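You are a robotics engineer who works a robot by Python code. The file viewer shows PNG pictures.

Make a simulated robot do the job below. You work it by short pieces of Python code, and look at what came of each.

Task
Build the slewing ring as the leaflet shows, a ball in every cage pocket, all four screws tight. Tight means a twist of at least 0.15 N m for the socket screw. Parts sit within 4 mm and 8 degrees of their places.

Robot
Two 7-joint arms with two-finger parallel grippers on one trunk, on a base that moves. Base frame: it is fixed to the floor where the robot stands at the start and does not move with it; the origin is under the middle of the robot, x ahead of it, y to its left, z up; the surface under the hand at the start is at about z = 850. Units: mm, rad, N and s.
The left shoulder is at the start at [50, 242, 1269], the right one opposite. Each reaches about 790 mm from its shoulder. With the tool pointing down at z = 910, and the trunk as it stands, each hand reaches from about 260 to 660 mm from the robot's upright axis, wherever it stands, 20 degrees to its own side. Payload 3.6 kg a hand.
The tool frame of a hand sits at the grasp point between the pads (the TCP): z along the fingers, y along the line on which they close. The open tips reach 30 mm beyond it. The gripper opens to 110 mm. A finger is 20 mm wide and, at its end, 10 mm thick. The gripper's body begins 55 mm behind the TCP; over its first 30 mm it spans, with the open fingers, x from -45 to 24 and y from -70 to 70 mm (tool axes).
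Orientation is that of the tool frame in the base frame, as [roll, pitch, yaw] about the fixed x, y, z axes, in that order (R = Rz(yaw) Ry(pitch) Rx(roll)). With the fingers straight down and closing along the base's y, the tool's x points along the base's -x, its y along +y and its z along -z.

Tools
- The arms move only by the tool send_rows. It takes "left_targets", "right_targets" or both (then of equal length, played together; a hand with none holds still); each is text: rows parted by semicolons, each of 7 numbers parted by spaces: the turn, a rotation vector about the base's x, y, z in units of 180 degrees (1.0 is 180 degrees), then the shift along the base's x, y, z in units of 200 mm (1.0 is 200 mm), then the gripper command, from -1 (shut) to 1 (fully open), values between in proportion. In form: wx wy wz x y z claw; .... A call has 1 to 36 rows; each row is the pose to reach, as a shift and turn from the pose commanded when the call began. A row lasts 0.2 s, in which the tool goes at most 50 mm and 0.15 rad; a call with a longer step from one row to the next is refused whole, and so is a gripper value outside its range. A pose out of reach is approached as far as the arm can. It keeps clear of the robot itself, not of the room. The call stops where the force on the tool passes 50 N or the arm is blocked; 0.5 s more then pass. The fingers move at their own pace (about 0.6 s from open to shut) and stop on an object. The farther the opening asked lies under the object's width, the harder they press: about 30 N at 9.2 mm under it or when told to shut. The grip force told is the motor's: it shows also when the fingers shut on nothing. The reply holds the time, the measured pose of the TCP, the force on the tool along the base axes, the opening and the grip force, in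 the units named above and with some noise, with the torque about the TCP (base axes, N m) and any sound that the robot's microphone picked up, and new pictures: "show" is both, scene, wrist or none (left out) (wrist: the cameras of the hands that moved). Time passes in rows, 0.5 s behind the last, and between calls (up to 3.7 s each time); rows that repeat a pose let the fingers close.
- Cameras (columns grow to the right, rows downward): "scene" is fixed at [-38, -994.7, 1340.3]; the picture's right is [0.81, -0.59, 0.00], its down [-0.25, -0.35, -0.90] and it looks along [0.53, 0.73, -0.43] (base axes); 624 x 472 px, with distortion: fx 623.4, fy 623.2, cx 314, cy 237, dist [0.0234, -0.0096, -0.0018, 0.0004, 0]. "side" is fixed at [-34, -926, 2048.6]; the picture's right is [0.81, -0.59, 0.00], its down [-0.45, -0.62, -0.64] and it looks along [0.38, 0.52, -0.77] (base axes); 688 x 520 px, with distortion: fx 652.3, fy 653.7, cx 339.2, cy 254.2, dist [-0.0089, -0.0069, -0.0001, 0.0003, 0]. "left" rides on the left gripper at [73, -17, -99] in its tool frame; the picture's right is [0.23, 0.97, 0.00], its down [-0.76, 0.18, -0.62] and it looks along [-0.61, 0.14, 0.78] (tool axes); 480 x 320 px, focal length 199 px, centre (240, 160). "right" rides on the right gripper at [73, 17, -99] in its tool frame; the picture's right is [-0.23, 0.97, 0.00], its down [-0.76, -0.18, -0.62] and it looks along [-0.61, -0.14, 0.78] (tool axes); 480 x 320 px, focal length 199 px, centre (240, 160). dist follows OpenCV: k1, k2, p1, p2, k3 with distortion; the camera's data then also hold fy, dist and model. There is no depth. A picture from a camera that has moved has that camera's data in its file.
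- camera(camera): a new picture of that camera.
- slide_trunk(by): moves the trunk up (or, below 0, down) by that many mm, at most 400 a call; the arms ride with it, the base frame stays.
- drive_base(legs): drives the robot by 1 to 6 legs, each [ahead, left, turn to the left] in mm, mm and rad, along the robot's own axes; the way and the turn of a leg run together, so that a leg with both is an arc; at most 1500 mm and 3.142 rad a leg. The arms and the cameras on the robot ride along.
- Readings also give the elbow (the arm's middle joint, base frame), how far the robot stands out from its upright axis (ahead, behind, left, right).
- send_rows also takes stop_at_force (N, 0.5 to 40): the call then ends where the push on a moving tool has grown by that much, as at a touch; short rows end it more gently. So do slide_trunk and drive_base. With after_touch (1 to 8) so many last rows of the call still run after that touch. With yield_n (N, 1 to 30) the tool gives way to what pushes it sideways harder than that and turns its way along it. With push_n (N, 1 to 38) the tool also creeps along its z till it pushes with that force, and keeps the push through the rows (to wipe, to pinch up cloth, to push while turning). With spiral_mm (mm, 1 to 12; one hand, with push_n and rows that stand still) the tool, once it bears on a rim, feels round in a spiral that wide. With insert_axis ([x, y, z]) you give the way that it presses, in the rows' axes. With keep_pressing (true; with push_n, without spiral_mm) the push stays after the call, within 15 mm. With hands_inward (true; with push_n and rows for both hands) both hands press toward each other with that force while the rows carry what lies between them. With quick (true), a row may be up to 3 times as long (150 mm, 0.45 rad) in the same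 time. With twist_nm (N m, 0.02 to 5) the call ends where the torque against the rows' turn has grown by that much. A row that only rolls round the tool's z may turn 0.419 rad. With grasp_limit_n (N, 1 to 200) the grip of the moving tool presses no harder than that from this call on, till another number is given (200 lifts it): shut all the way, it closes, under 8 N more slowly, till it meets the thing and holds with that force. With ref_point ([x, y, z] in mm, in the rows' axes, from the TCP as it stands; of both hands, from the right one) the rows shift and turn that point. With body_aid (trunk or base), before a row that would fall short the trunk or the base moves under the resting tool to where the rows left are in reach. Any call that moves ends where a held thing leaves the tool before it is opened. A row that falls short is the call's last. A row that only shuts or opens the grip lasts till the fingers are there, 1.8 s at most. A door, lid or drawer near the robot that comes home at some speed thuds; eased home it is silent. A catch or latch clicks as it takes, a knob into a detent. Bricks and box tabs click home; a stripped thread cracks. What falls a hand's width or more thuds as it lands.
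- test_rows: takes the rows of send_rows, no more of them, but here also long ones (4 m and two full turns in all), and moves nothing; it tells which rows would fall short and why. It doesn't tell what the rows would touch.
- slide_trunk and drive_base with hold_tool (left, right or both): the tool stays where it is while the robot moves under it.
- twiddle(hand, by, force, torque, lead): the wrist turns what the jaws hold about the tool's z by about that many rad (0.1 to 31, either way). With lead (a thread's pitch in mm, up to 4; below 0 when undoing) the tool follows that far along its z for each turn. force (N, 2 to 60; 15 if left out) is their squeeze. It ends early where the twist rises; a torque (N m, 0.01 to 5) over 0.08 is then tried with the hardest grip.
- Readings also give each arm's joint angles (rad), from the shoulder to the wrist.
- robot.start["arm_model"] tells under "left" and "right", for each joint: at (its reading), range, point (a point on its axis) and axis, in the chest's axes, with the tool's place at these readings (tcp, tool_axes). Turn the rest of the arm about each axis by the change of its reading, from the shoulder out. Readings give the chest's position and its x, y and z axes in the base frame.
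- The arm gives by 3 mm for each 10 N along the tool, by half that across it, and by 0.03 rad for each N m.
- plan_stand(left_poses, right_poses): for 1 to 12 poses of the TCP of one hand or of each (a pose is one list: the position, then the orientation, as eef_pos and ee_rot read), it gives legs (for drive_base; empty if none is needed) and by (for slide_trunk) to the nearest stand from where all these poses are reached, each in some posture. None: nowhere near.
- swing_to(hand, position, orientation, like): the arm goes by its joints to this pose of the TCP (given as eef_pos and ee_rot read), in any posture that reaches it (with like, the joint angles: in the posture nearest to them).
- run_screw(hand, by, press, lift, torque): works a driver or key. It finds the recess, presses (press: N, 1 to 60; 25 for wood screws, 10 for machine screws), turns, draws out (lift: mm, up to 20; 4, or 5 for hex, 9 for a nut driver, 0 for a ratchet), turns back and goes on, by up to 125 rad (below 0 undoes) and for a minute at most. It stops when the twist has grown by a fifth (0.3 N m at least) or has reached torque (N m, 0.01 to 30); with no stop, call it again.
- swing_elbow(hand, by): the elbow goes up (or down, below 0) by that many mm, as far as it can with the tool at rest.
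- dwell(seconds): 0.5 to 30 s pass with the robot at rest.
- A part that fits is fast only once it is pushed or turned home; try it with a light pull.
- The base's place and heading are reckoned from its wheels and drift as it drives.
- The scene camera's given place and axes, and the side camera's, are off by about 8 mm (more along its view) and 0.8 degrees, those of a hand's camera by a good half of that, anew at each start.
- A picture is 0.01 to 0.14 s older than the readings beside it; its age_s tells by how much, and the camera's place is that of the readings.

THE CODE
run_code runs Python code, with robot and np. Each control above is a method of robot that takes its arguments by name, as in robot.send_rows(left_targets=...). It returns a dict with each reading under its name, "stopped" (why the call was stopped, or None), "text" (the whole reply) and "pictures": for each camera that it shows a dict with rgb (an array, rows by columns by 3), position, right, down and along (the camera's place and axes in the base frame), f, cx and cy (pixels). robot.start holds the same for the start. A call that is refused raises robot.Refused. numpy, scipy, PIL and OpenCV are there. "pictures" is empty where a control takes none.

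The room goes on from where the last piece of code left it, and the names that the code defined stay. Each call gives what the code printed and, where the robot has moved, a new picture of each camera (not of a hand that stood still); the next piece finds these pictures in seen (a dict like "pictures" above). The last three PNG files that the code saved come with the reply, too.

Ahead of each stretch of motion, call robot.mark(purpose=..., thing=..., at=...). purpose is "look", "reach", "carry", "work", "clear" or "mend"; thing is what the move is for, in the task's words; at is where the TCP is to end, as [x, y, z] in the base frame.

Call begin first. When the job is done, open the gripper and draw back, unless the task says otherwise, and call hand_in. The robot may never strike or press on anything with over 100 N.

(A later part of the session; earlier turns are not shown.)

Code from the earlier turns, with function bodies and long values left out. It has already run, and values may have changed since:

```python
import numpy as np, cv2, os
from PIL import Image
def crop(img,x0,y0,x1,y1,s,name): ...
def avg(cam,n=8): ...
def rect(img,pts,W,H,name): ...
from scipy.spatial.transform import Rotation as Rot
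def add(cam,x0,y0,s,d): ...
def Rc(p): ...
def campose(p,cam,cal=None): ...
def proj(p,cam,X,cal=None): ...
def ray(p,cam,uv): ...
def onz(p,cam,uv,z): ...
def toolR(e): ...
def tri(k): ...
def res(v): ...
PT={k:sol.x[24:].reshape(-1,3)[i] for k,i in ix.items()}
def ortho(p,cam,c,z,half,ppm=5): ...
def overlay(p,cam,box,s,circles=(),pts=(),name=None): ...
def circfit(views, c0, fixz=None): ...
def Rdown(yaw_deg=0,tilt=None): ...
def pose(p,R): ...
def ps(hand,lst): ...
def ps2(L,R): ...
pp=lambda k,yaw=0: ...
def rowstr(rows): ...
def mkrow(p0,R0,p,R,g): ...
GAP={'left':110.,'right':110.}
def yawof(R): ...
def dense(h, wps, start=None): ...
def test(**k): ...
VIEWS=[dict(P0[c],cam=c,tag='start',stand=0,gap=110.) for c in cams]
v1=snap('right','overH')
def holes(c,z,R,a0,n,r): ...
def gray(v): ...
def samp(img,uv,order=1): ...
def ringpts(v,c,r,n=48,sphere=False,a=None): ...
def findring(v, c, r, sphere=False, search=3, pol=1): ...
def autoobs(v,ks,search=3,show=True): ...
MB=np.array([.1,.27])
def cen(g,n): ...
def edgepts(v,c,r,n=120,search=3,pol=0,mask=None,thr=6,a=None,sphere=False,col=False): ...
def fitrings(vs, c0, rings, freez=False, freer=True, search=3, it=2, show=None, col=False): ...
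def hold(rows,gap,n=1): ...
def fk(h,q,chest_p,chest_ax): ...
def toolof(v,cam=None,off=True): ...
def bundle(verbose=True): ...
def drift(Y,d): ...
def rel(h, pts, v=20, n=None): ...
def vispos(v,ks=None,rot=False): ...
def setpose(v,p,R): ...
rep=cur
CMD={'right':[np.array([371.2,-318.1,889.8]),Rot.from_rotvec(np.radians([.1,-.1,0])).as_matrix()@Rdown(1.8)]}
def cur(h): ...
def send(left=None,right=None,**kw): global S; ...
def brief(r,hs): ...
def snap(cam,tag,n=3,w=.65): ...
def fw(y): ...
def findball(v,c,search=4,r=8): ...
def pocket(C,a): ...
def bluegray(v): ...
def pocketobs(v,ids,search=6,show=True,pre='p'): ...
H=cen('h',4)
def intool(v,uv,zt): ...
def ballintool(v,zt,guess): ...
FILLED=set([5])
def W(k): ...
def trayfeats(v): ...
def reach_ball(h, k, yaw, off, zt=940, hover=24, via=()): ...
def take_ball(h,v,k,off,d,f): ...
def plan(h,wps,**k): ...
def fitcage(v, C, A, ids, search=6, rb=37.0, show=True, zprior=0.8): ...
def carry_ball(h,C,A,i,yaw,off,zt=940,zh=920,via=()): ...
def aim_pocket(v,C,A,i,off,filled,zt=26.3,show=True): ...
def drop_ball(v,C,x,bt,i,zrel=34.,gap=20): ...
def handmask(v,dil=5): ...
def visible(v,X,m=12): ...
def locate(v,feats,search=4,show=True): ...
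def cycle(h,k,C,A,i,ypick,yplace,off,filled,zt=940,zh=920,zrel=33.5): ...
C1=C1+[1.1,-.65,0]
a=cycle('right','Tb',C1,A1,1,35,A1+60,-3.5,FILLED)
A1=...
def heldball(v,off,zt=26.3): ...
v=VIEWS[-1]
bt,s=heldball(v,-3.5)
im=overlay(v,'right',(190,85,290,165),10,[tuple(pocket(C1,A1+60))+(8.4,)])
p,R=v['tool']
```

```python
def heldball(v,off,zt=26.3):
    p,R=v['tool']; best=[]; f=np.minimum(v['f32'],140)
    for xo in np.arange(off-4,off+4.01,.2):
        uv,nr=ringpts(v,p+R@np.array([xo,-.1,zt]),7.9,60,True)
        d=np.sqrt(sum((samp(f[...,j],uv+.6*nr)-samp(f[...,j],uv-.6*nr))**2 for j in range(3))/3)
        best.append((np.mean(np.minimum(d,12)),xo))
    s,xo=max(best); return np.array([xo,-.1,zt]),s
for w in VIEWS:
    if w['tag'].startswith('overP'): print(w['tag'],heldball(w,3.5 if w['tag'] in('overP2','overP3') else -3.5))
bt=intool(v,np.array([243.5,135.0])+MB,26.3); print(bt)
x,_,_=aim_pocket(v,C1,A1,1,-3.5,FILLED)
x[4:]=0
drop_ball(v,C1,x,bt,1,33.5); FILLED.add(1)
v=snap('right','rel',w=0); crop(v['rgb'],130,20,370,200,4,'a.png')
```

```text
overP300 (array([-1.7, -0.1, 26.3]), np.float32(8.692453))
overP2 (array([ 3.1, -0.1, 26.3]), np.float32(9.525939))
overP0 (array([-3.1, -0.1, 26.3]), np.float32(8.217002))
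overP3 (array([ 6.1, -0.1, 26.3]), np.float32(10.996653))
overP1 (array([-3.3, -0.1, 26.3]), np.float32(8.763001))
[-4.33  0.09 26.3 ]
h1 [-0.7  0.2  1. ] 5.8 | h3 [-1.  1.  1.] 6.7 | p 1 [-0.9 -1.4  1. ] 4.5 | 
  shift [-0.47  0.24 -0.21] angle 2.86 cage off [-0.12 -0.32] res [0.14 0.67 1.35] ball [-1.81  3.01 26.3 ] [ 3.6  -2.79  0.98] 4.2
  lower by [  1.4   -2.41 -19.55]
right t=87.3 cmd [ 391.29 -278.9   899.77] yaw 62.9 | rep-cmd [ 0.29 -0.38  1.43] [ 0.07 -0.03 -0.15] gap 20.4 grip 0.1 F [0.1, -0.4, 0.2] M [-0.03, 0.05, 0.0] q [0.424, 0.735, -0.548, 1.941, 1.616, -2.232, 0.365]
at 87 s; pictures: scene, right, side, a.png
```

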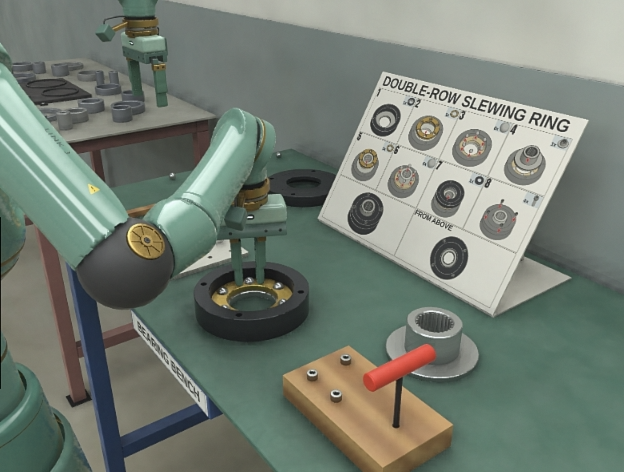

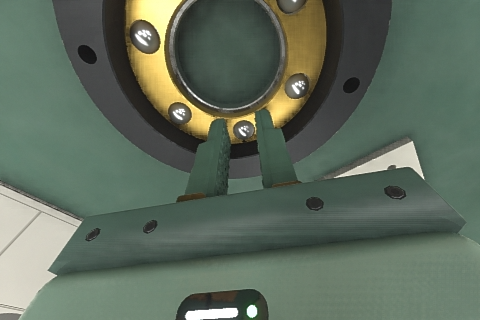

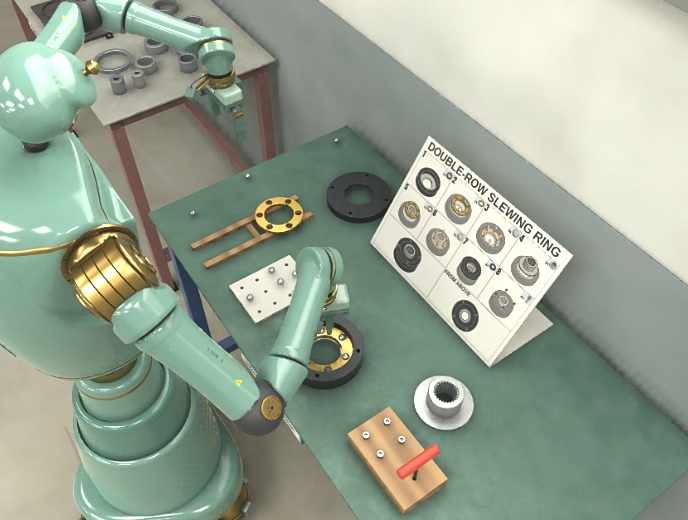

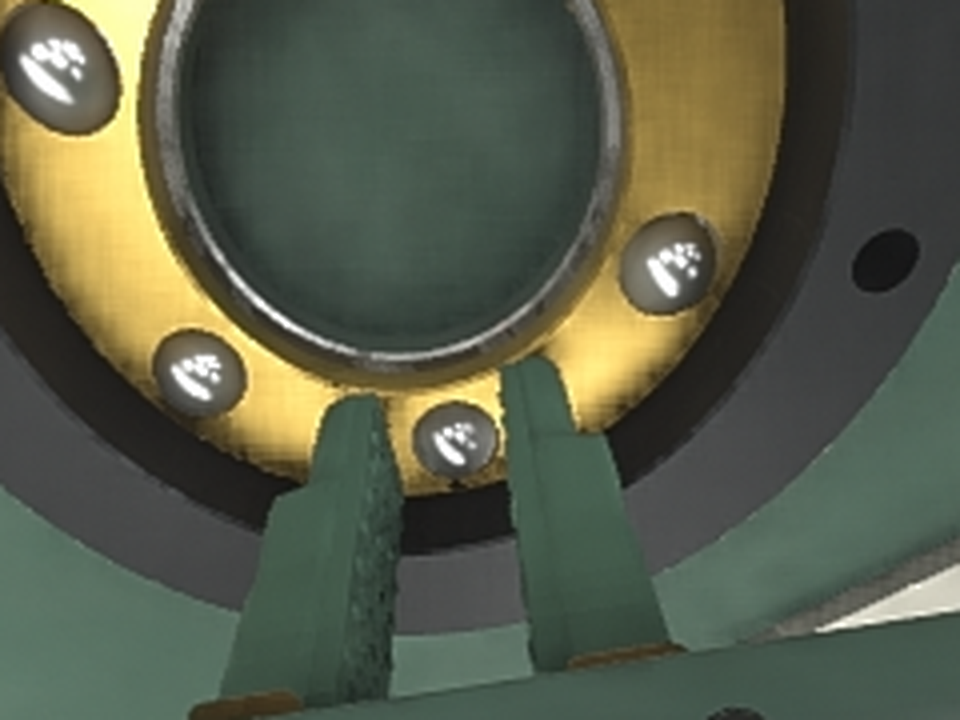

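```python
aim_pocket0=aim_pocket
def aim_pocket(v,C,A,i,off,filled,zt=26.3,show=True):
    x,_,_=aim_pocket0(v,C,A,i,off,filled,zt,show); bt,s=heldball(v,off,zt); print('  held',bt,round(float(s),1))
    return x,bt,(abs(bt[0]-off)<3.2 and s>7 and np.linalg.norm(x[:2])<3.5)
a=cycle('right','Ta',C1,A1,4,50,A1+60,3.5,FILLED)
if a is not None: A1=a
```

```text
right t=89.5 cmd [ 319.13 -103.88  913.09] yaw 50.0 | rep-cmd [0.24 0.51 1.79] [-0.15 -0.28 -0.06] gap 32.5 grip 0.0 F [0.4, -0.1, 0.3] M [0.0, 0.02, 0.0] q [0.641, 0.485, -1.061, 2.119, 1.688, -2.431, 1.314]
Ta [ 1.9 -1.6  1. ] 2.4 | th3 [1.8 0.1 1. ] 10.7 | th4 [1.9 0.1 1. ] 9.8 | eTb [1.4 0.4 0.9] 10.9 | eTg [1.6 0.3 1. ] 10.9 | eTh [1.6 0.2 1. ] 11.1 | 
  shift [ 0.69 -1.27  0.01] res [0.4  0.18 0.19 0.16 0.07]
take Ta [ 316.88 -106.56  862.49] shift [ -0.85   0.92 -25.26]
right t=91.4 cmd [ 319.13 -103.88  889.09] yaw 50.0 | rep-cmd [0.66 0.92 1.03] [-0.11 -0.2  -0.02] gap 14.5 grip 15.9 F [0.6, -0.2, -0.5] M [0.02, -0.04, -0.01] q [0.553, 0.461, -1.023, 2.068, 1.559, -2.379, 1.201]
right t=94.4 cmd [ 351.12 -357.38  920.  ] yaw 62.9 | rep-cmd [-0.95  1.53  1.18] [ 0.19 -0.33 -0.03] gap 14.5 grip 15.7 F [-0.4, -0.2, -1.0] M [0.04, 0.0, 0.02] q [0.185, 0.977, -0.309, 2.059, 1.672, -2.082, 0.183]
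h1 [1.7 0.6 1. ] 6.7 | h3 [1.9 0.6 1. ] 6.8 | h4 [2.2 1.2 1. ] 5.4 | p 4 [1.7 0.1 1.1] 3.2 | 
  shift [ 0.77 -1.5  -0.14] angle 2.94 cage off [0. 0.] res [0.17 0.09 0.13] ball [ 4.19 -0.18 26.3 ] [-0.47 -0.81  0.97] 4.9
  held [ 4.7 -0.1 26.3] 9.9
  lower by [  0.44   1.5  -20.91]
right t=95.7 cmd [ 351.66 -356.32  899.77] yaw 62.9 | rep-cmd [ 0.2   1.   -0.98] [ 0.14 -0.4  -0.11] gap 19.3 grip 0.1 F [-0.2, -0.2, 1.3] M [-0.02, 0.06, -0.02] q [0.164, 0.934, -0.321, 2.016, 1.593, -2.044, 0.133]
at 96 s; pictures: scene, right, side, r4.png
```

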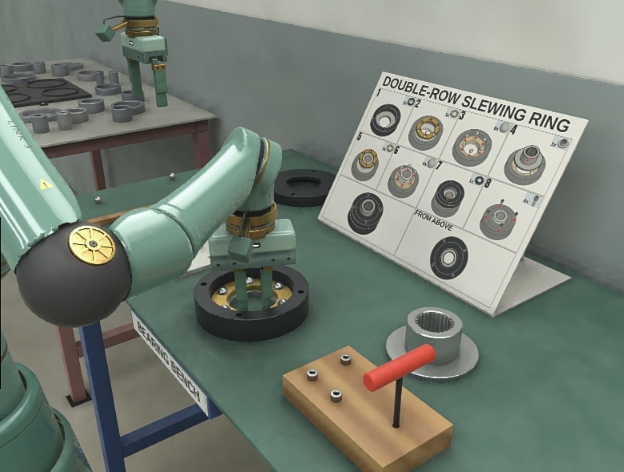

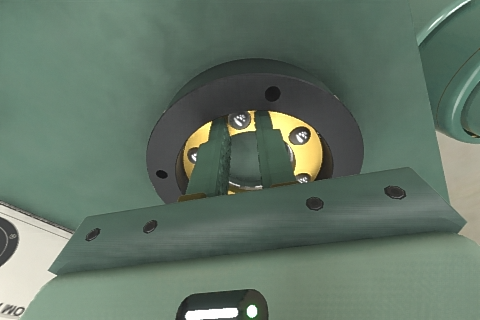

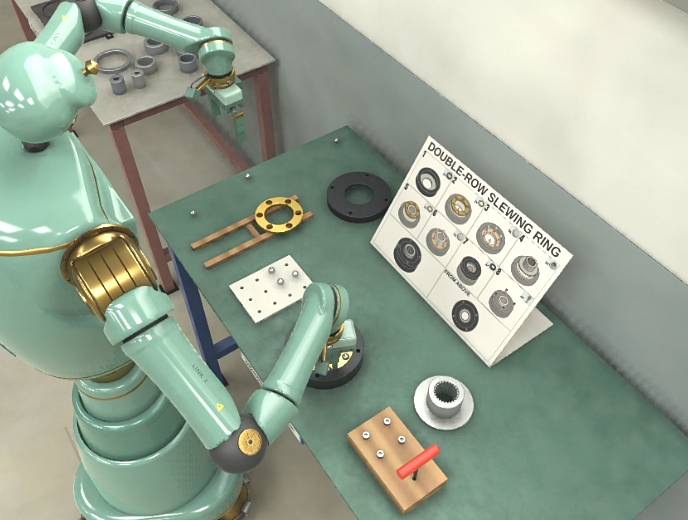

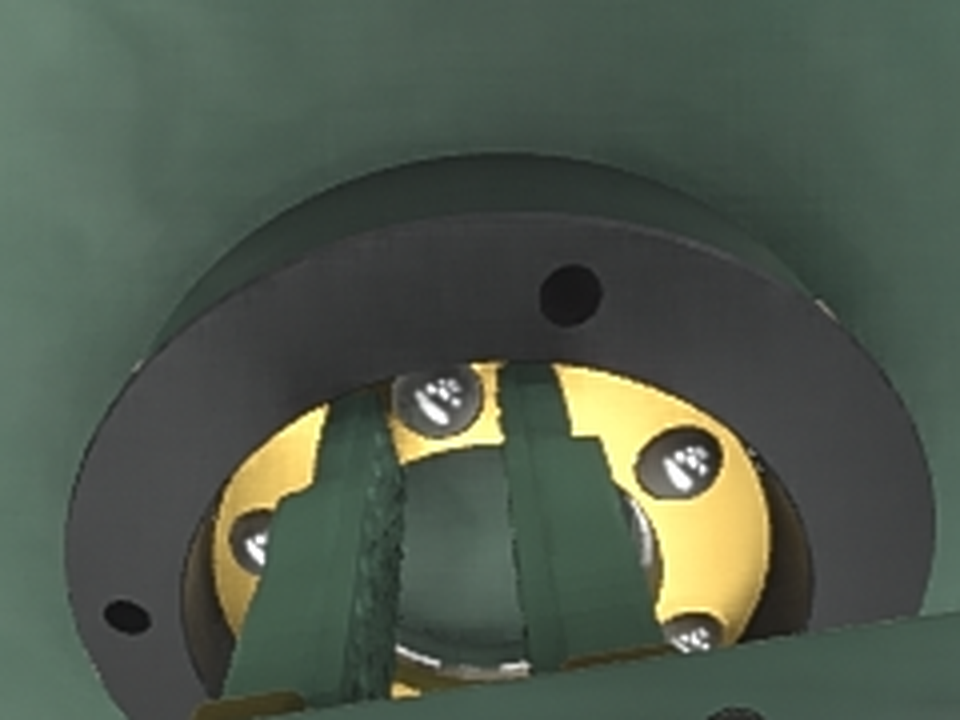

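```python
hb=PT['hub'].copy(); print(hb)
x=fitrings([v1,VIEWS[0],VIEWS[1],VIEWS[3]],hb,[(0,35,-1)],freez=True)
x2=fitrings([v1,VIEWS[0],VIEWS[1],VIEWS[3]],hb-[0,0,40],[(0,60,-1)],freez=True)
hb=np.r_[(x[:2]+x2[:2])/2,x[2]]
robot.mark(purpose="reach",thing="hub",at=[float(hb[0]),float(hb[1]),897.])
p,R=cur('right')
rows=plan('right',[((p[0],p[1],p[2]+24),None,GAP['right'],8),((p[0],p[1],962),None,None,25),((hb[0],hb[1],962),-10,92,22),((hb[0],hb[1],934),-10,92)],v=40)
print(test(right=rows)); r=send(right=rows)
v=snap('right','overHub',w=.3); vs=snap('side','row1'); vc=snap('scene','row1')
overlay(v,'right',(100,0,400,220),4,[(hb[0],hb[1],hb[2],35),(hb[0],hb[1],x2[2],60)],name='a.png')
crop(vs['rgb'],275,305,375,400,9,'b.png')
```

```text
[ 498.37 -552.64  896.12]
fit [ 498.25 -551.96  896.49   35.14] n 460 med|r| 0.28
fit [ 498.47 -552.11  854.54   59.73] n 426 med|r| 0.17
every row is in reach
right t=99.0 cmd [ 498.36 -552.03  934.  ] yaw -10.0 | rep-cmd [ 0.13  2.15 -0.99] [-0.04  0.01 -0.  ] gap 91.2 grip 0.1 F [-0.5, -0.3, -0.5] M [0.0, 0.01, 0.04] q [0.852, 0.806, -0.375, 0.911, 1.485, -1.99, 0.585]
at 99 s; pictures: scene, right, side, a.png, b.png
```

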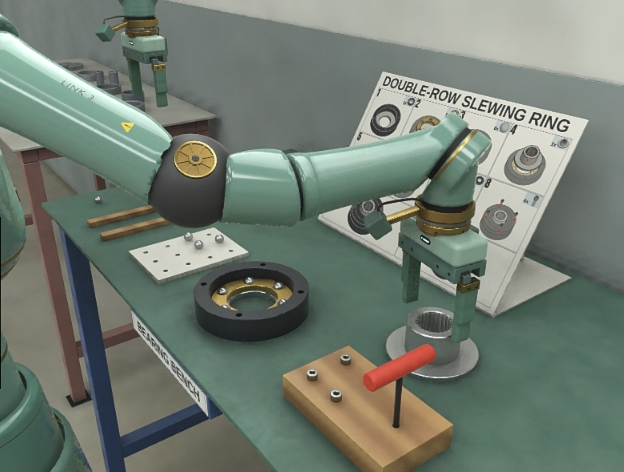

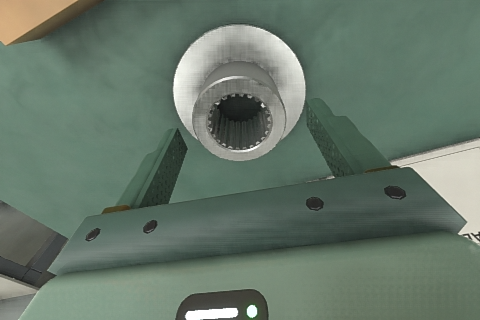

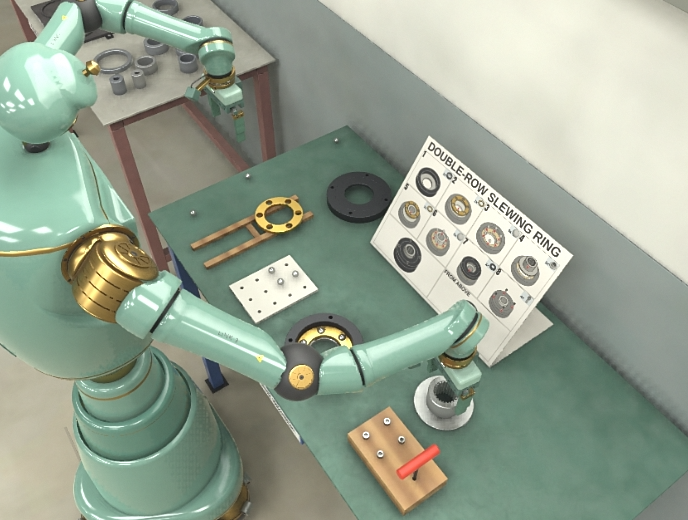

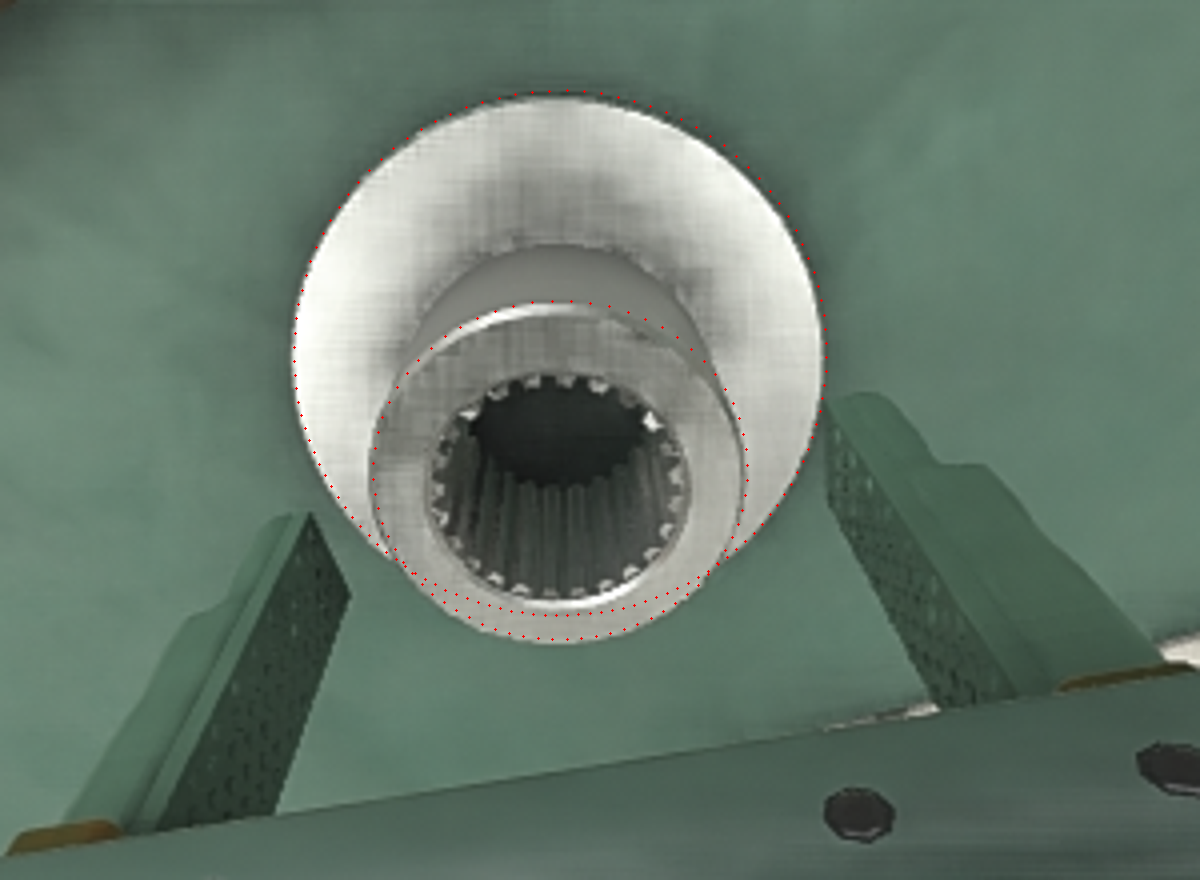

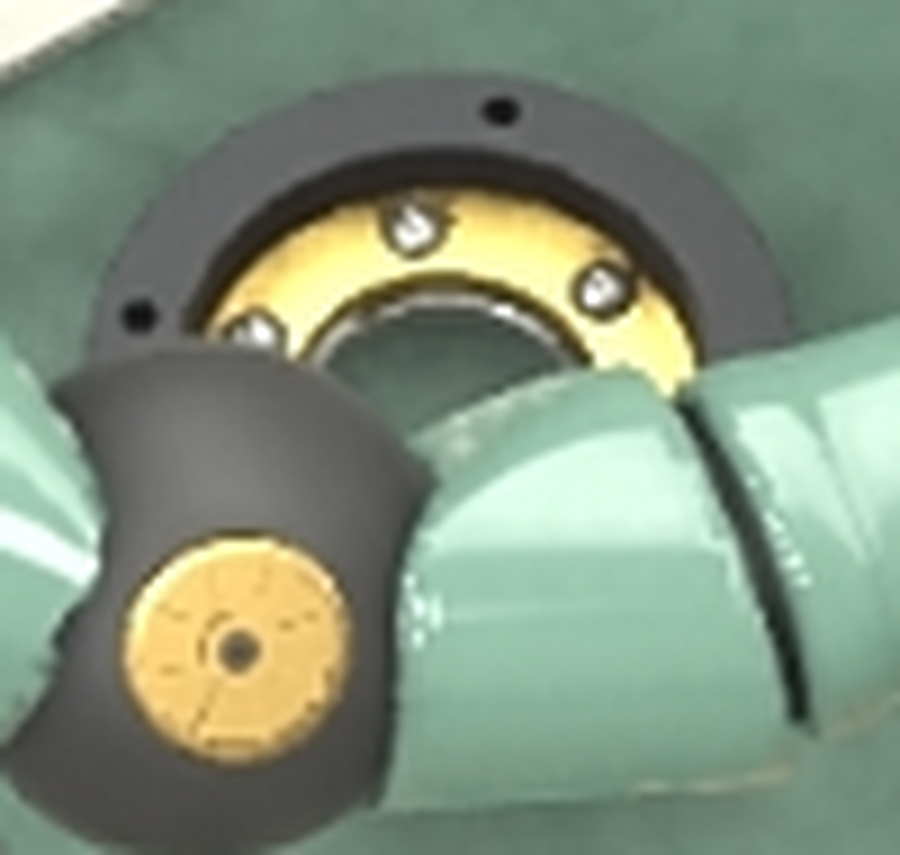

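```python
xf=fitrings([v],np.r_[hb[:2],854.5],[(0,59.7,-1)],freez=False,freer=True)
CMD['right'][0]=v['tool'][0]+np.r_[hb[:2]-xf[:2],0]; p,R=cur('right'); print(p)
rows=hold(plan('right',[((hb[0],hb[1],920),None,92,8),((hb[0],hb[1],896),None,80)],v=20),0)
print(test(right=rows)); r=send(right=rows)
if 66<r['right_finger_gap']<72:
    robot.mark(purpose="carry",thing="hub",at=[371.3,-318,922])
    p,R=cur('right')
    rows=plan('right',[((p[0],p[1],965),None,0,35),((H[0],H[1],965),0,0,22),((H[0],H[1],942),0,0)],v=32)
    print(test(right=rows)); r=send(right=rows)
    v=snap('right','hubOverH',w=.3); p,R=v['tool']
    xf=fitrings([v],p-[0,0,41.5],[(0,59.7,-1)],freez=True,freer=False,search=4,it=3); print('in tool',R.T@(xf[:3]-p))
    overlay(v,'right',(100,0,400,220),4.5,[tuple(xf),(H[0],H[1],H[2],82.5),(H[0],H[1],H[2],61.5)]+holes(H,H[2],72,43.5,4,4.3),name='a.png')
```

```text
fit [ 499.29 -553.15  854.5    59.89] n 93 med|r| 0.11
[ 497.52 -549.41  933.31]
every row is in reach
right t=101.0 cmd [ 498.36 -552.03  896.  ] yaw -10.0 | rep-cmd [ 1.65 -0.42 -1.29] [-0.12 -0.04  0.06] gap 70.7 grip 30.1 F [-1.8, 1.9, 1.0] M [-0.25, 0.07, -0.08] q [0.857, 0.759, -0.393, 0.778, 1.389, -1.841, 0.456]
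every row is in reach
right t=104.2 cmd [ 371.3  -317.98  942.  ] yaw 0.0 | rep-cmd [ 0.54 -0.57 -1.  ] [-0.28 -0.25  0.03] gap 70.7 grip 29.7 F [-0.5, 0.1, -13.0] M [-0.02, 0.03, 0.0] q [0.419, 0.948, -0.517, 2.07, 1.765, -2.187, 1.478]
fit [ 372.09 -318.7   900.42   59.7 ] n 59 med|r| 0.12
in tool [-0.32 -0.23 40.88]
at 104 s; pictures: scene, right, side, a.png
```

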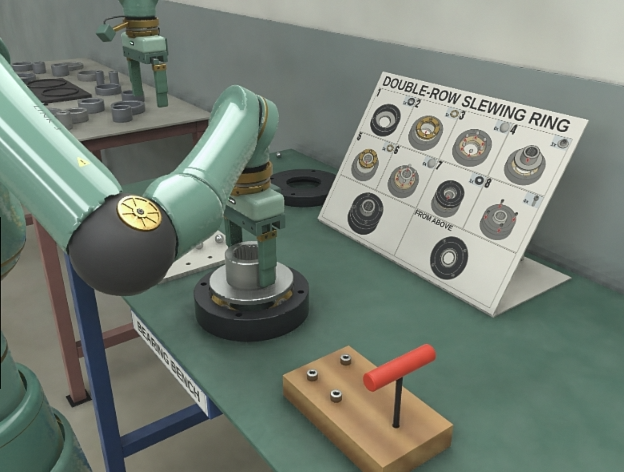

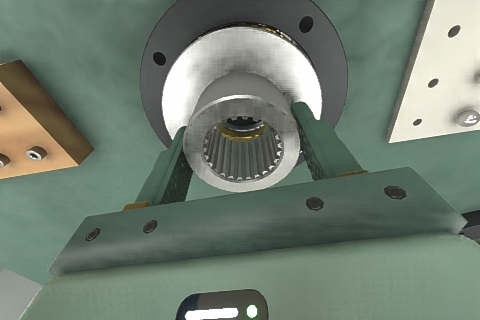

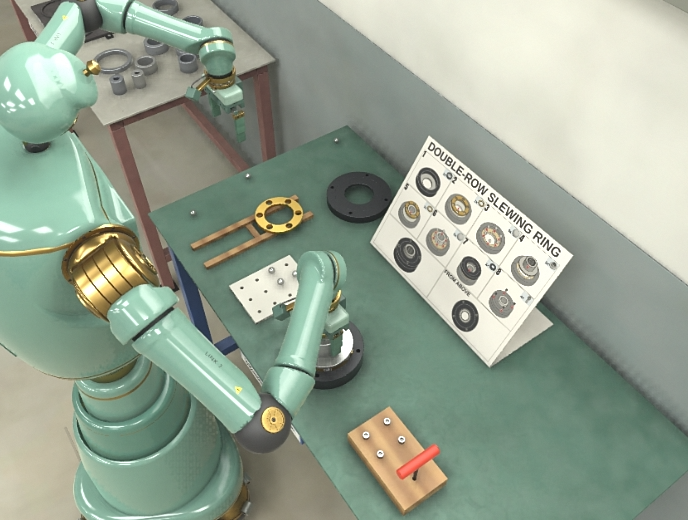

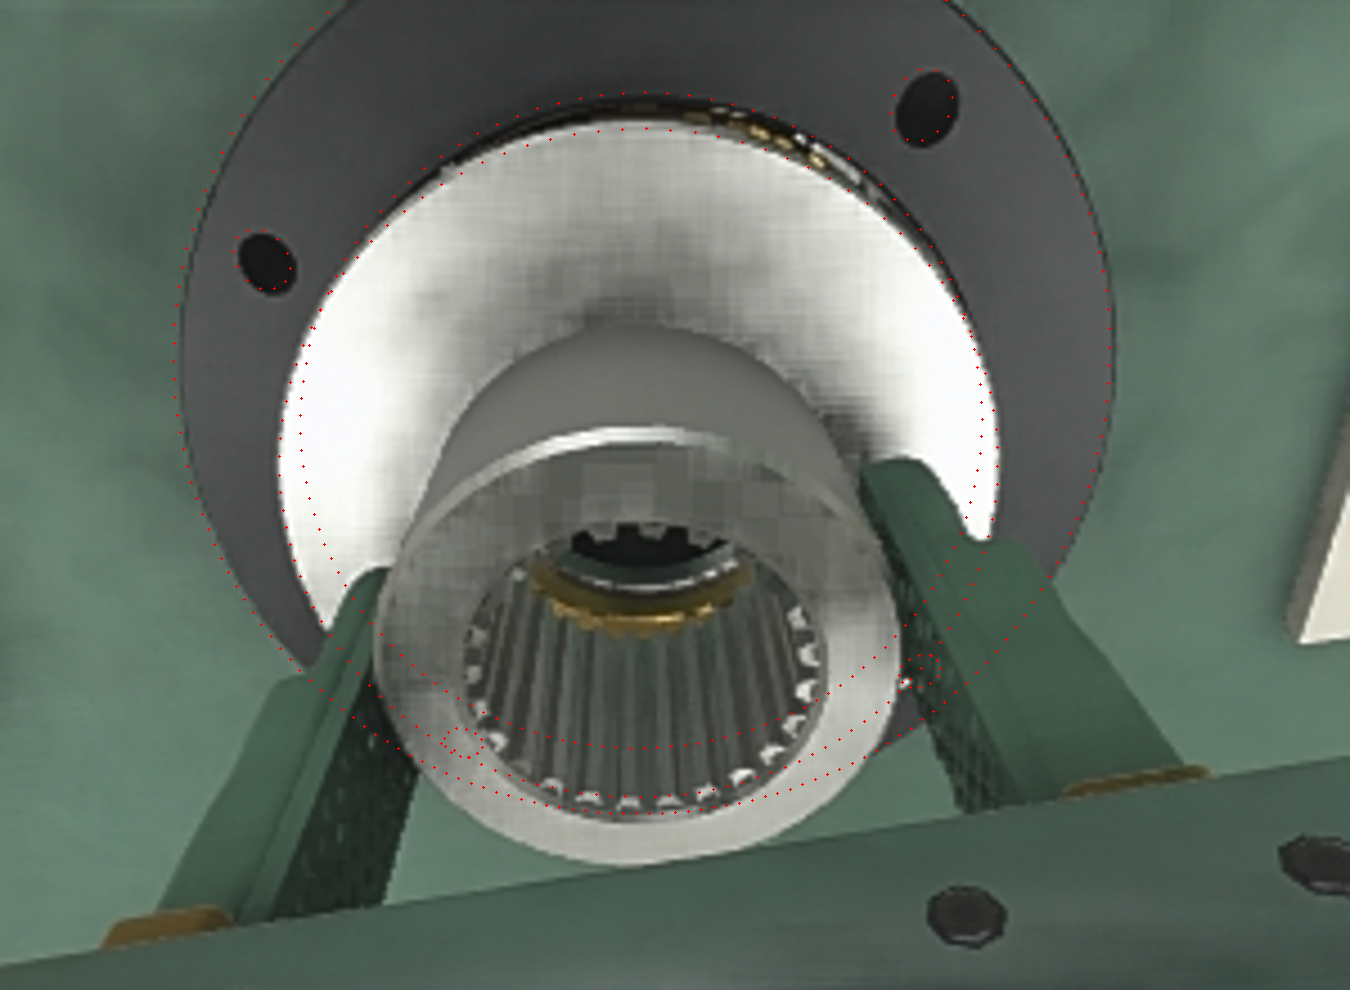

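```python
hf=[(k,W(k),4.35,'hole') for k in ('h1','h4')]+trayfeats(v)
d,f=locate(v,hf); d2,f=locate(v,hf[:2])
xo=fitrings([v],H,[(0,82.5,0)],freez=False,freer=True,col=True)
xt=fitrings([v],np.r_[xf[:2],xf[2]+41.5],[(0,35.3,-1,np.radians(np.r_[-70:70:3]))],freez=False,freer=False)
xb=fitrings([v],np.r_[xf[:2],xf[2]+41.5],[(0,24.5,1)],freez=False,freer=True)
print('flange minus housing',xf[:2]+d[:2]-H[:2],xf[:2]+d2[:2]-H[:2],xf[:2]-xo[:2])
```

```text
h1 [1.4 1.  1. ] 6.4 | h4 [1.2 1.1 1. ] 6.8 | Tf [1.4 0.4 1. ] 5.2 | th3 [1.2 0.7 1. ] 10.5 | eTg [1.9 0.7 1. ] 10.3 | eTh [1.4 1.  1. ] 10.4 | 
  shift [-0.63 -0.82 -0.76] res [0.23 0.14 0.39 0.04 0.23 0.19]
h1 [1.4 1.  1. ] 6.4 | h4 [1.2 1.1 1. ] 6.8 | 
  shift [-0.7  -0.73 -0.43] res [0.08 0.11]
fit [ 371.8  -317.06  883.47   82.74] n 68 med|r| 0.2
fit [ 371.66 -318.69  941.92   35.3 ] n 49 med|r| 0.18
fit [ 372.66 -318.76  941.92   25.17] n 101 med|r| 0.17
flange minus housing [ 0.16 -1.54] [ 0.09 -1.46] [ 0.29 -1.64]
at 104 s; pictures: none, as the robot has not moved
```

```python
def line(steps,gap): return [[0,0,0,a/200,b/200,c/200,gap/55-1] for a,b,c in steps]
def resync(h,p_before,rows):
    # after a force stop: xy as commanded, z from the reading
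    CMD[h][0][2]=rep(h)[0][2]
cx,cy=-.15,1.25
r=send(right=line([(cx,cy,z) for z in (-2,-5,-8,-11,-14,-17,-20,-22,-24)],0),stop_at_force=12)
if r['stopped']: resync('right',None,None)
v=snap('right','hubInH',w=0); p,R=v['tool']
xf=fitrings([v],p-[0,0,41],[(0,59.7,-1)],freez=True,freer=False,search=3,it=3); print('in tool',R.T@(xf[:3]-p))
d,f=locate(v,[(k,W(k),4.35,'hole') for k in ('h1','h4')]); print('flange',xf[:3]+d,H)
```

```text
right t=106.2 cmd [ 371.15 -316.73  918.  ] yaw 0.0 | rep-cmd [ 1.39 -1.01  2.88] [-0.03  0.1   0.02] gap 70.7 grip 29.5 F [0.0, -0.2, -2.9] M [0.14, 0.25, -0.02] q [0.387, 0.911, -0.517, 2.026, 1.693, -2.147, 1.421]
fit [ 372.83 -317.99  880.03   59.7 ] n 73 med|r| 0.11
in tool [-0.33 -0.24 40.85]
h1 [-0.5  0.3  1. ] 6.6 | h4 [0.2 0.3 1. ] 7.2 | 
  shift [-0.17  0.16  0.33] res [0.12 0.12]
flange [ 372.66 -317.83  880.36] [ 371.3  -317.98  883.47]
at 106 s; pictures: scene, right, side
```

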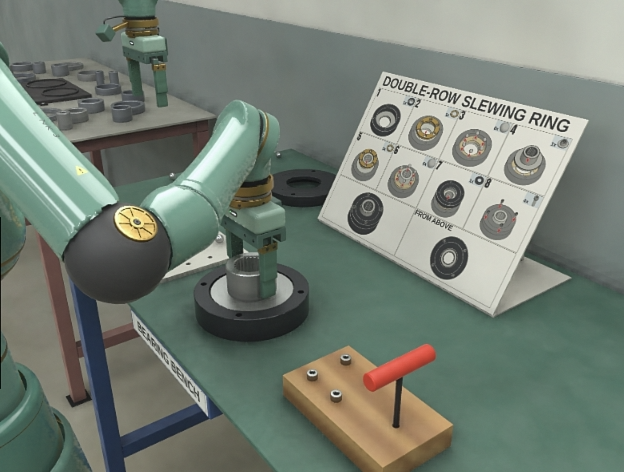

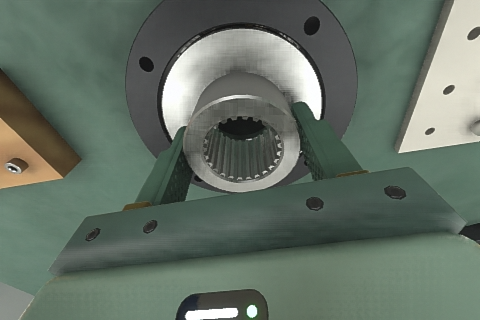

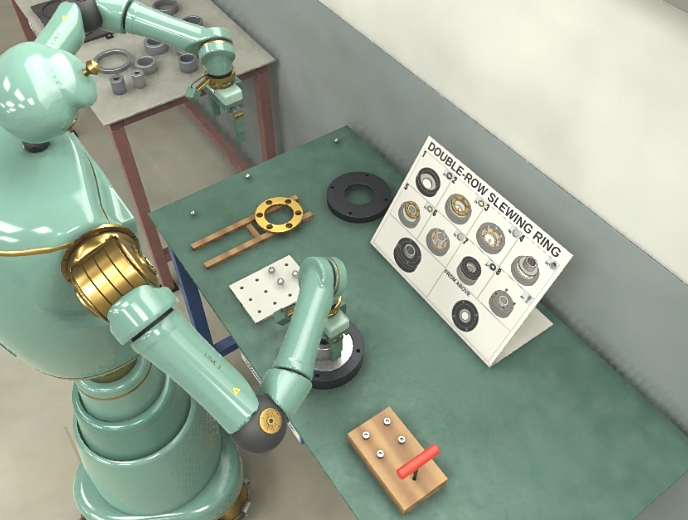

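```python
def toRobot(P,yaw,stand):
    x,y,th=stand; Rz=Rot.from_euler('z',-th).as_matrix()
    return Rz@(np.array(P,float)-[x,y,0]),yaw-np.degrees(th)
def tstand(stand,h,seq,park):
    o='right' if h=='left' else 'left'
    p0,R0=cur(h); q0,Q0=cur(o)
    rows=[mkrow(p0,R0,p0+[0,0,60],R0,0)]
    for P,yaw in seq:
        p,y=toRobot(P,yaw,stand); rows.append(mkrow(p0,R0,p,Rdown(y),0))
    other=[mkrow(q0,Q0,park,Rdown(0),0)]*len(rows)
    t=test(**{h:rows,o:other}); return t[:230]
Hh=lambda a,z=925:(371+48*np.cos(np.radians(a)),-318+48*np.sin(np.radians(a)),z)
for stand in [(60,-40,-.5),(75,-50,-.5),(60,-30,-.6),(70,-50,-.6),(70,-60,-.7)]:
    print(stand); yy=np.degrees(stand[2])
    park=(400,-400,1040)
    for nm,seq in dict(H=[((371,-318,980),yy),(Hh(-120),yy-60),(Hh(180),yy),(Hh(120),yy+60)],L1=[((340,210,950),yy+60),((340,210,881),yy+60)],L2=[((523,245,950),yy+30),((523,245,881),yy+30)],L3=[((798,223,950),yy+30),((798,223,881),yy+30)],CV=[((710,6,980),yy+30),((710,6,890),yy+30)]).items():
        print('  ',nm,tstand(stand,'left',seq,park))
```

```text
(60, -40, -0.5)
   H left hand would fall short: row 3 (row 3: joint 7 at its end (1 is at the shoulder); short by 9.0 mm and 0.122 rad; another posture of the arm reaches the last pose; with body_aid the robot looks for a place from which the rows ar
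   L1 left hand would fall short: row 2, 3 (row 2: joint 4 at its end (1 is at the shoulder); short by 164.0 mm and 0.419 rad; the last pose is in reach with the trunk moved by 50.0 mm; with body_aid the robot looks for a place from whi
   L2 every row is in reach
   L3 left hand would fall short: row 2, 3 (row 2: joint 7 at its end (1 is at the shoulder); short by 134.0 mm and 0.192 rad; the last pose is in reach with the trunk moved by -150.0 mm; with body_aid the robot looks for a place from w
   CV every row is in reach
(75, -50, -0.5)
   H left hand would fall short: row 3 (row 3: joint 2, 7 at its end (1 is at the shoulder); short by 3.0 mm and 0.035 rad; another posture of the arm reaches the last pose; with body_aid the robot looks for a place from which the rows
   L1 left hand would fall short: row 2, 3 (row 2: joint 4 at its end (1 is at the shoulder); short by 186.0 mm and 0.454 rad; the last pose is in reach with the trunk moved by 50.0 mm; with body_aid the robot looks for a place from whi
   L2 every row is in reach
   L3 left hand would fall short: row 2, 3 (row 2: joint 7 at its end (1 is at the shoulder); short by 116.0 mm and 0.175 rad; another posture of the arm reaches the last pose; with body_aid the robot looks for a place from which the ro
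   CV every row is in reach
(60, -30, -0.6)
   H left hand would fall short: row 3 (row 3: joint 7 at its end (1 is at the shoulder); short by 11.0 mm and 0.14 rad; another posture of the arm reaches the last pose; with body_aid the robot looks for a place from which the rows ar
   L1 left hand would fall short: row 2, 3 (row 2: joint 4 at its end (1 is at the shoulder); short by 200.0 mm and 0.471 rad; the last pose is in reach with the trunk moved by 50.0 mm; with body_aid the robot looks for a place from whi
   L2 every row is in reach
   L3 left hand would fall short: row 2, 3 (row 2: joint 3, 7 at its end (1 is at the shoulder); short by 138.0 mm and 0.175 rad; another posture of the arm reaches the last pose; with body_aid the robot looks for a place from which the
   CV every row is in reach
(70, -50, -0.6)
   H every row is in reach
   L1 left hand would fall short: row 2, 3 (row 2: joint 4 at its end (1 is at the shoulder); short by 220.0 mm and 0.506 rad; the last pose is in reach with the trunk moved by 50.0 mm; with body_aid the robot looks for a place from whi
   L2 every row is in reach
   L3 left hand would fall short: row 2, 3 (row 2: joint 3, 7 at its end (1 is at the shoulder); short by 151.0 mm and 0.192 rad; another posture of the arm reaches the last pose; with body_aid the robot looks for a place from which the
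   CV every row is in reach
(70, -60, -0.7)
   H every row is in reach
   L1 left hand would fall short: row 2, 3 (row 2: joint 4 at its end (1 is at the shoulder); short by 268.0 mm and 0.559 rad; another posture of the arm reaches the last pose; with body_aid the robot looks for a place from which the ro
   L2 every row is in reach
   L3 left hand would fall short: row 2, 3 (row 2: joint 3, 7 at its end (1 is at the shoulder); short by 204.0 mm and 0.227 rad; another posture of the arm reaches the last pose; with body_aid the robot looks for a place from which the
   CV every row is in reach
at 106 s; pictures: scene, side
```

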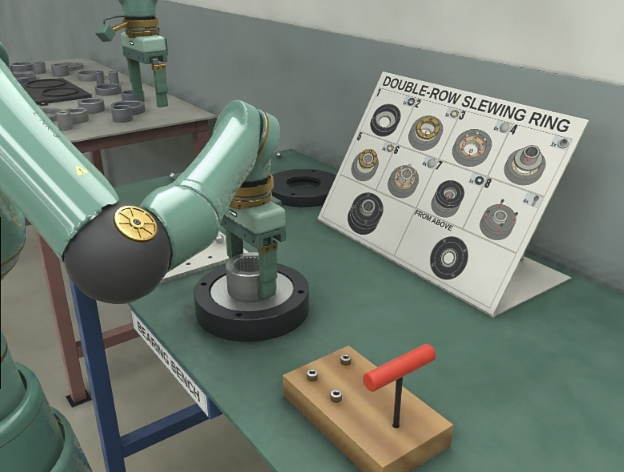

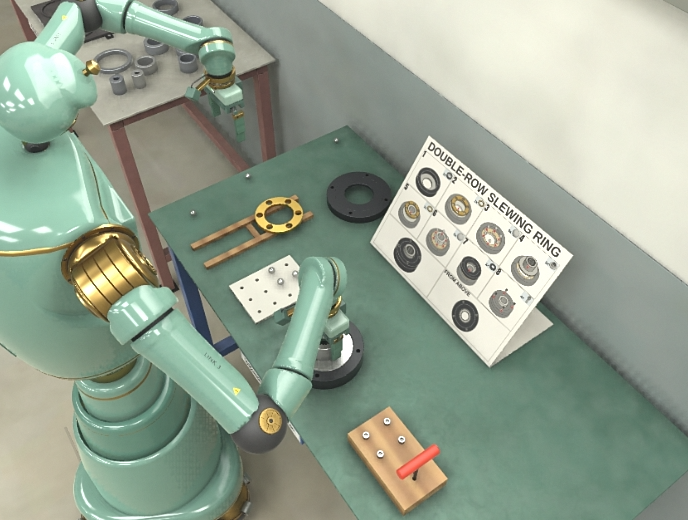

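```python
s0=(0,0,0)
for park in [(450,330,1100),(380,420,1100)]:
  for yw in (0,30,50):
    print('CB',park,yw,tstand(s0,'right',[((440,-100,980),yw/2),((506.5,68,960),yw),((506.5,68,890),yw)],park))
  for yw in (30,60):
    print('L1',park,yw,tstand(s0,'right',[((350,0,960),yw/2),((339,210,940),yw),((339,210,881),yw)],park))
for stand in [(70,-20,-.5),(70,0,-.6),(60,20,-.6),(70,-30,-.65)]:
    print(stand); yy=np.degrees(stand[2])
    park=(400,-400,1040)
    for nm,seq in dict(H=[((371,-318,980),yy),(Hh(-120),yy-40),(Hh(180),yy),(Hh(120),yy+60)],L2=[((523,245,950),yy+60),((523,245,881),yy+60)],L3=[((600,200,950),yy+70),((796,223,940),yy+90),((796,223,881),yy+90)],CV=[((710,6,980),yy+50),((710,6,890),yy+50)]).items():
        print('  ',nm,tstand(stand,'left',seq,park))
    print('   key',tstand(stand,'right',[((342,-644,1030),yy),((342,-644,950),0),((342,-644,1030),0),((420,-370,1030),yy),((420,-270,980),yy),((320,-270,980),yy)],(450,330,1100)))
```

```text
CB (450, 330, 1100) 0 every row is in reach
CB (450, 330, 1100) 30 every row is in reach
CB (450, 330, 1100) 50 every row is in reach
L1 (450, 330, 1100) 30 right hand would fall short: row 3, 4 (row 3: joint 2 at its end (1 is at the shoulder); short by 13.0 mm and 0.017 rad; no clear posture reaches the last pose from here; it does with the base 71.0 mm ahead and 71.0 to the left; i
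L1 (450, 330, 1100) 60 right hand would fall short: row 3, 4 (row 3: the arm would meet the robot's body; short by 33.0 mm and 0.07 rad; no clear posture reaches the last pose from here; it does with the base 71.0 mm ahead and 71.0 to the left; it does 
CB (380, 420, 1100) 0 left hand would fall short: row 1, 2, 3, 4 (row 1: joint 3, 7 at its end (1 is at the shoulder); short by 28.0 mm and 0.0 rad; another posture of the arm reaches the last pose; with body_aid the robot looks for a place from which 
CB (380, 420, 1100) 30 left hand would fall short: row 1, 2, 3, 4 (row 1: joint 3, 7 at its end (1 is at the shoulder); short by 28.0 mm and 0.0 rad; another posture of the arm reaches the last pose; with body_aid the robot looks for a place from which 
CB (380, 420, 1100) 50 left hand would fall short: row 1, 2, 3, 4 (row 1: joint 3, 7 at its end (1 is at the shoulder); short by 28.0 mm and 0.0 rad; another posture of the arm reaches the last pose; with body_aid the robot looks for a place from which 
L1 (380, 420, 1100) 30 left hand would fall short: row 1, 2, 3, 4 (row 1: joint 3, 7 at its end (1 is at the shoulder); short by 28.0 mm and 0.0 rad; another posture of the arm reaches the last pose; with body_aid the robot looks for a place from which 
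L1 (380, 420, 1100) 60 left hand would fall short: row 1, 2, 3, 4 (row 1: joint 3, 7 at its end (1 is at the shoulder); short by 28.0 mm and 0.0 rad; another posture of the arm reaches the last pose; with body_aid the robot looks for a place from which 
(70, -20, -0.5)
   H every row is in reach
   L2 every row is in reach
   L3 every row is in reach
   CV every row is in reach
   key every row is in reach
(70, 0, -0.6)
   H every row is in reach
   L2 every row is in reach
   L3 every row is in reach
   CV every row is in reach
   key every row is in reach
(60, 20, -0.6)
   H left hand would fall short: row 3 (row 3: joint 2, 7 at its end (1 is at the shoulder); short by 6.0 mm and 0.052 rad; another posture of the arm reaches the last pose; with body_aid the robot looks for a place from which the rows
   L2 every row is in reach
   L3 every row is in reach
   CV every row is in reach
   key every row is in reach
(70, -30, -0.65)
   H every row is in reach
   L2 every row is in reach
   L3 every row is in reach
   CV every row is in reach
   key every row is in reach
at 106 s; pictures: scene, side
```

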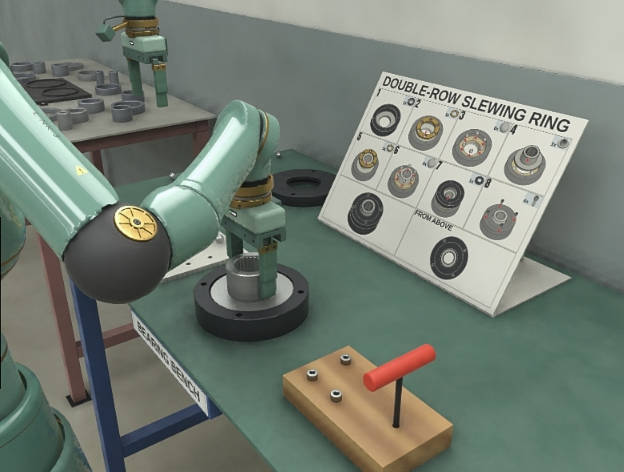

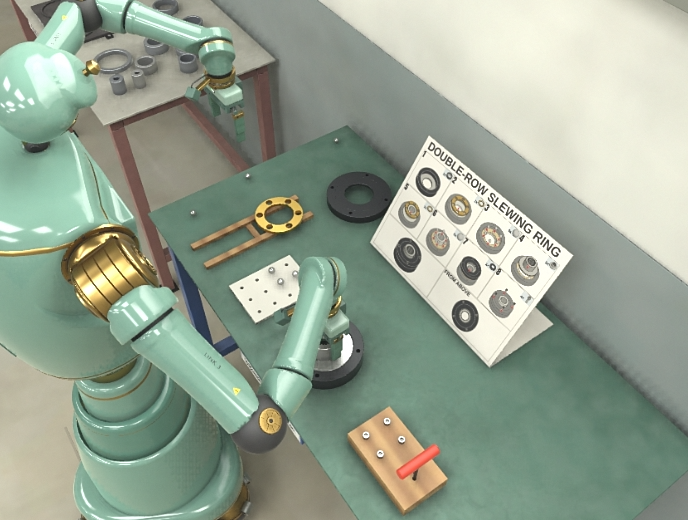

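```python
CB=cen('b',6); print(CB,PT['L1'])
robot.mark(purpose="clear",thing="hub",at=[371,-318,975])
r=send(right=line([(-1.0,-.3,0),(-1.0,-.3,0)],0)+line([(-1.0,-.3,1.5)],0)[:0]+[line([(-1.0,-.3,0)],88)[0]])
v=snap('right','hubRel',w=0); p,R=v['tool']
xf=fitrings([v],np.r_[H[:2],880.3],[(0,59.7,-1)],freez=False,freer=False,search=3,it=3)
d,f=locate(v,[(k,W(k),4.35,'hole') for k in ('h1','h4')]); print('flange',xf[:3]+d,H)
CMD['right'][0]=p+d; p,R=cur('right')
Rr=plan('right',[((p[0],p[1],978),None,88,22),((420,-190,978),10,None,60),((CB[0],CB[1],965),30,36,40),((CB[0],CB[1],918),30,36)],v=42)
for tgt,yw in (((338,212,1000),35),((330,260,1020),35),((400,300,1060),20)):
    L=plan('left',[(tgt,yw,32)],n=10); L=L+[L[-1]]*(len(Rr)-len(L))
    print(tgt,len(Rr),test(left=L,right=Rr))
```

```text
[506.34  68.36 868.71] [339.21 209.89 856.06]
right t=107.1 cmd [ 370.15 -317.03  918.  ] yaw 0.0 | rep-cmd [ 0.93 -1.85  0.32] [-0.01  0.07 -0.04] gap 88.0 grip 0.0 F [-0.3, -0.2, -0.9] M [0.0, 0.02, 0.0] q [0.375, 0.913, -0.511, 2.023, 1.681, -2.131, 1.407]
fit [ 372.07 -319.11  880.3    59.7 ] n 66 med|r| 0.22
h1 [-0.1  0.9  1. ] 6.7 | h4 [-0.3  0.9  1. ] 7.0 | 
  shift [-0.35  0.2  -0.46] res [0.05 0.05]
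flange [ 371.72 -318.9   879.84] [ 371.3  -317.98  883.47]
(338, 212, 1000) 14 every row is in reach
(330, 260, 1020) 14 every row is in reach
(400, 300, 1060) 14 every row is in reach
at 107 s; pictures: scene, right, side
```

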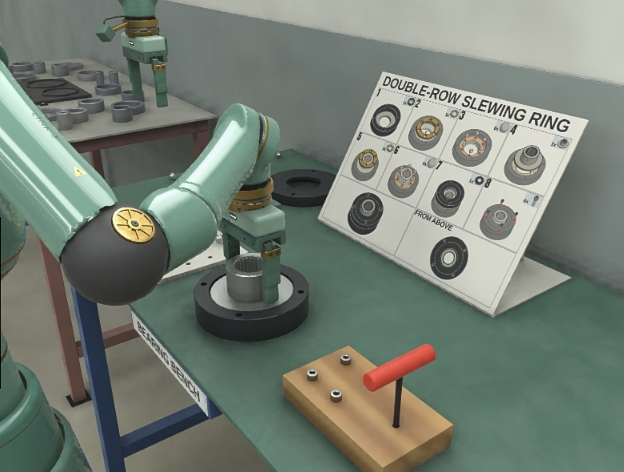

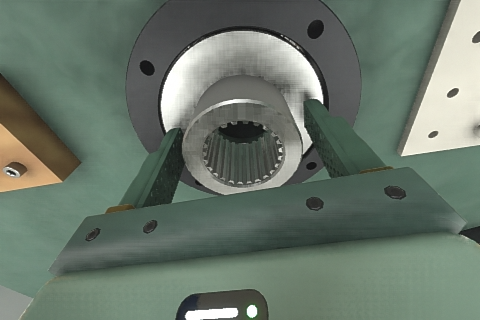

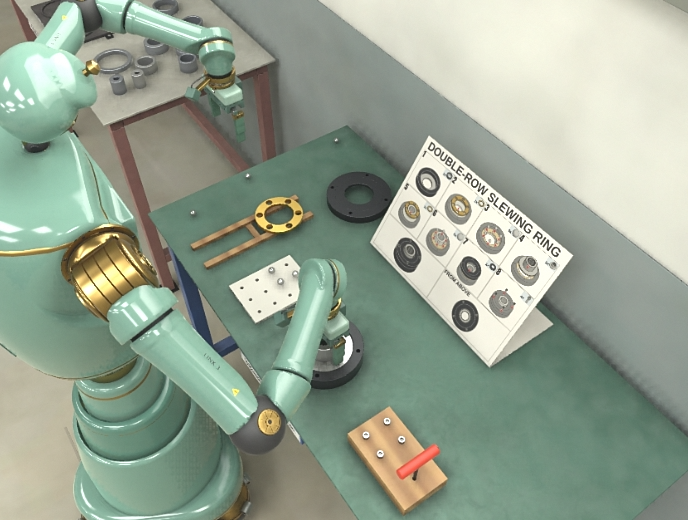

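```python
robot.mark(purpose="reach",thing="second cage",at=[float(CB[0]),float(CB[1]),892.])
L=plan('left',[((338,214,990),35,32)],n=12); L=L+[L[-1]]*(len(Rr)-len(L))
print(test(left=L,right=Rr)); r=send(left=L,right=Rr)
v=snap('right','overCB',w=.3); vl=snap('left','overL1a',w=.3)
xc=fitrings([v],CB,[(0,59.3,-1),(0,37.3,1)],freez=True,freer=False,search=4,it=3); print(v['tool'][0],CB)
overlay(v,'right',(100,0,400,220),4,[(xc[0],xc[1],xc[2],59.3),(xc[0],xc[1],xc[2],37.3)],name='a.png')
overlay(vl,'left',(0,0,480,240),3,[],[PT[k] for k in PT],name='b.png')
```

```text
every row is in reach
left t=110.4 cmd [338. 214. 990.] yaw 35.0 | rep-cmd [ 1.31 -1.51  1.29] [ 0.1  -0.04  0.02] gap 32.0 grip 0.1 F [0.1, -0.1, -0.5] M [-0.01, -0.02, 0.0] q [1.735, 0.925, -2.002, 2.281, -2.217, 1.501, -1.588]
right t=110.4 cmd [506.34  68.36 918.  ] yaw 30.0 | rep-cmd [2.35 0.41 0.6 ] [-0.17 -0.21  0.09] gap 36.2 grip 0.1 F [-0.6, -0.1, 0.2] M [-0.01, 0.0, 0.0] q [1.07, -0.255, -0.991, 0.805, 1.314, -1.972, 0.984]
fit [507.29  68.99 866.96  59.3   37.3 ] n 178 med|r| 0.13
[507.99  68.65 918.42] [506.34  68.36 868.71]
at 110 s; pictures: scene, right, left, side, a.png, b.png
```

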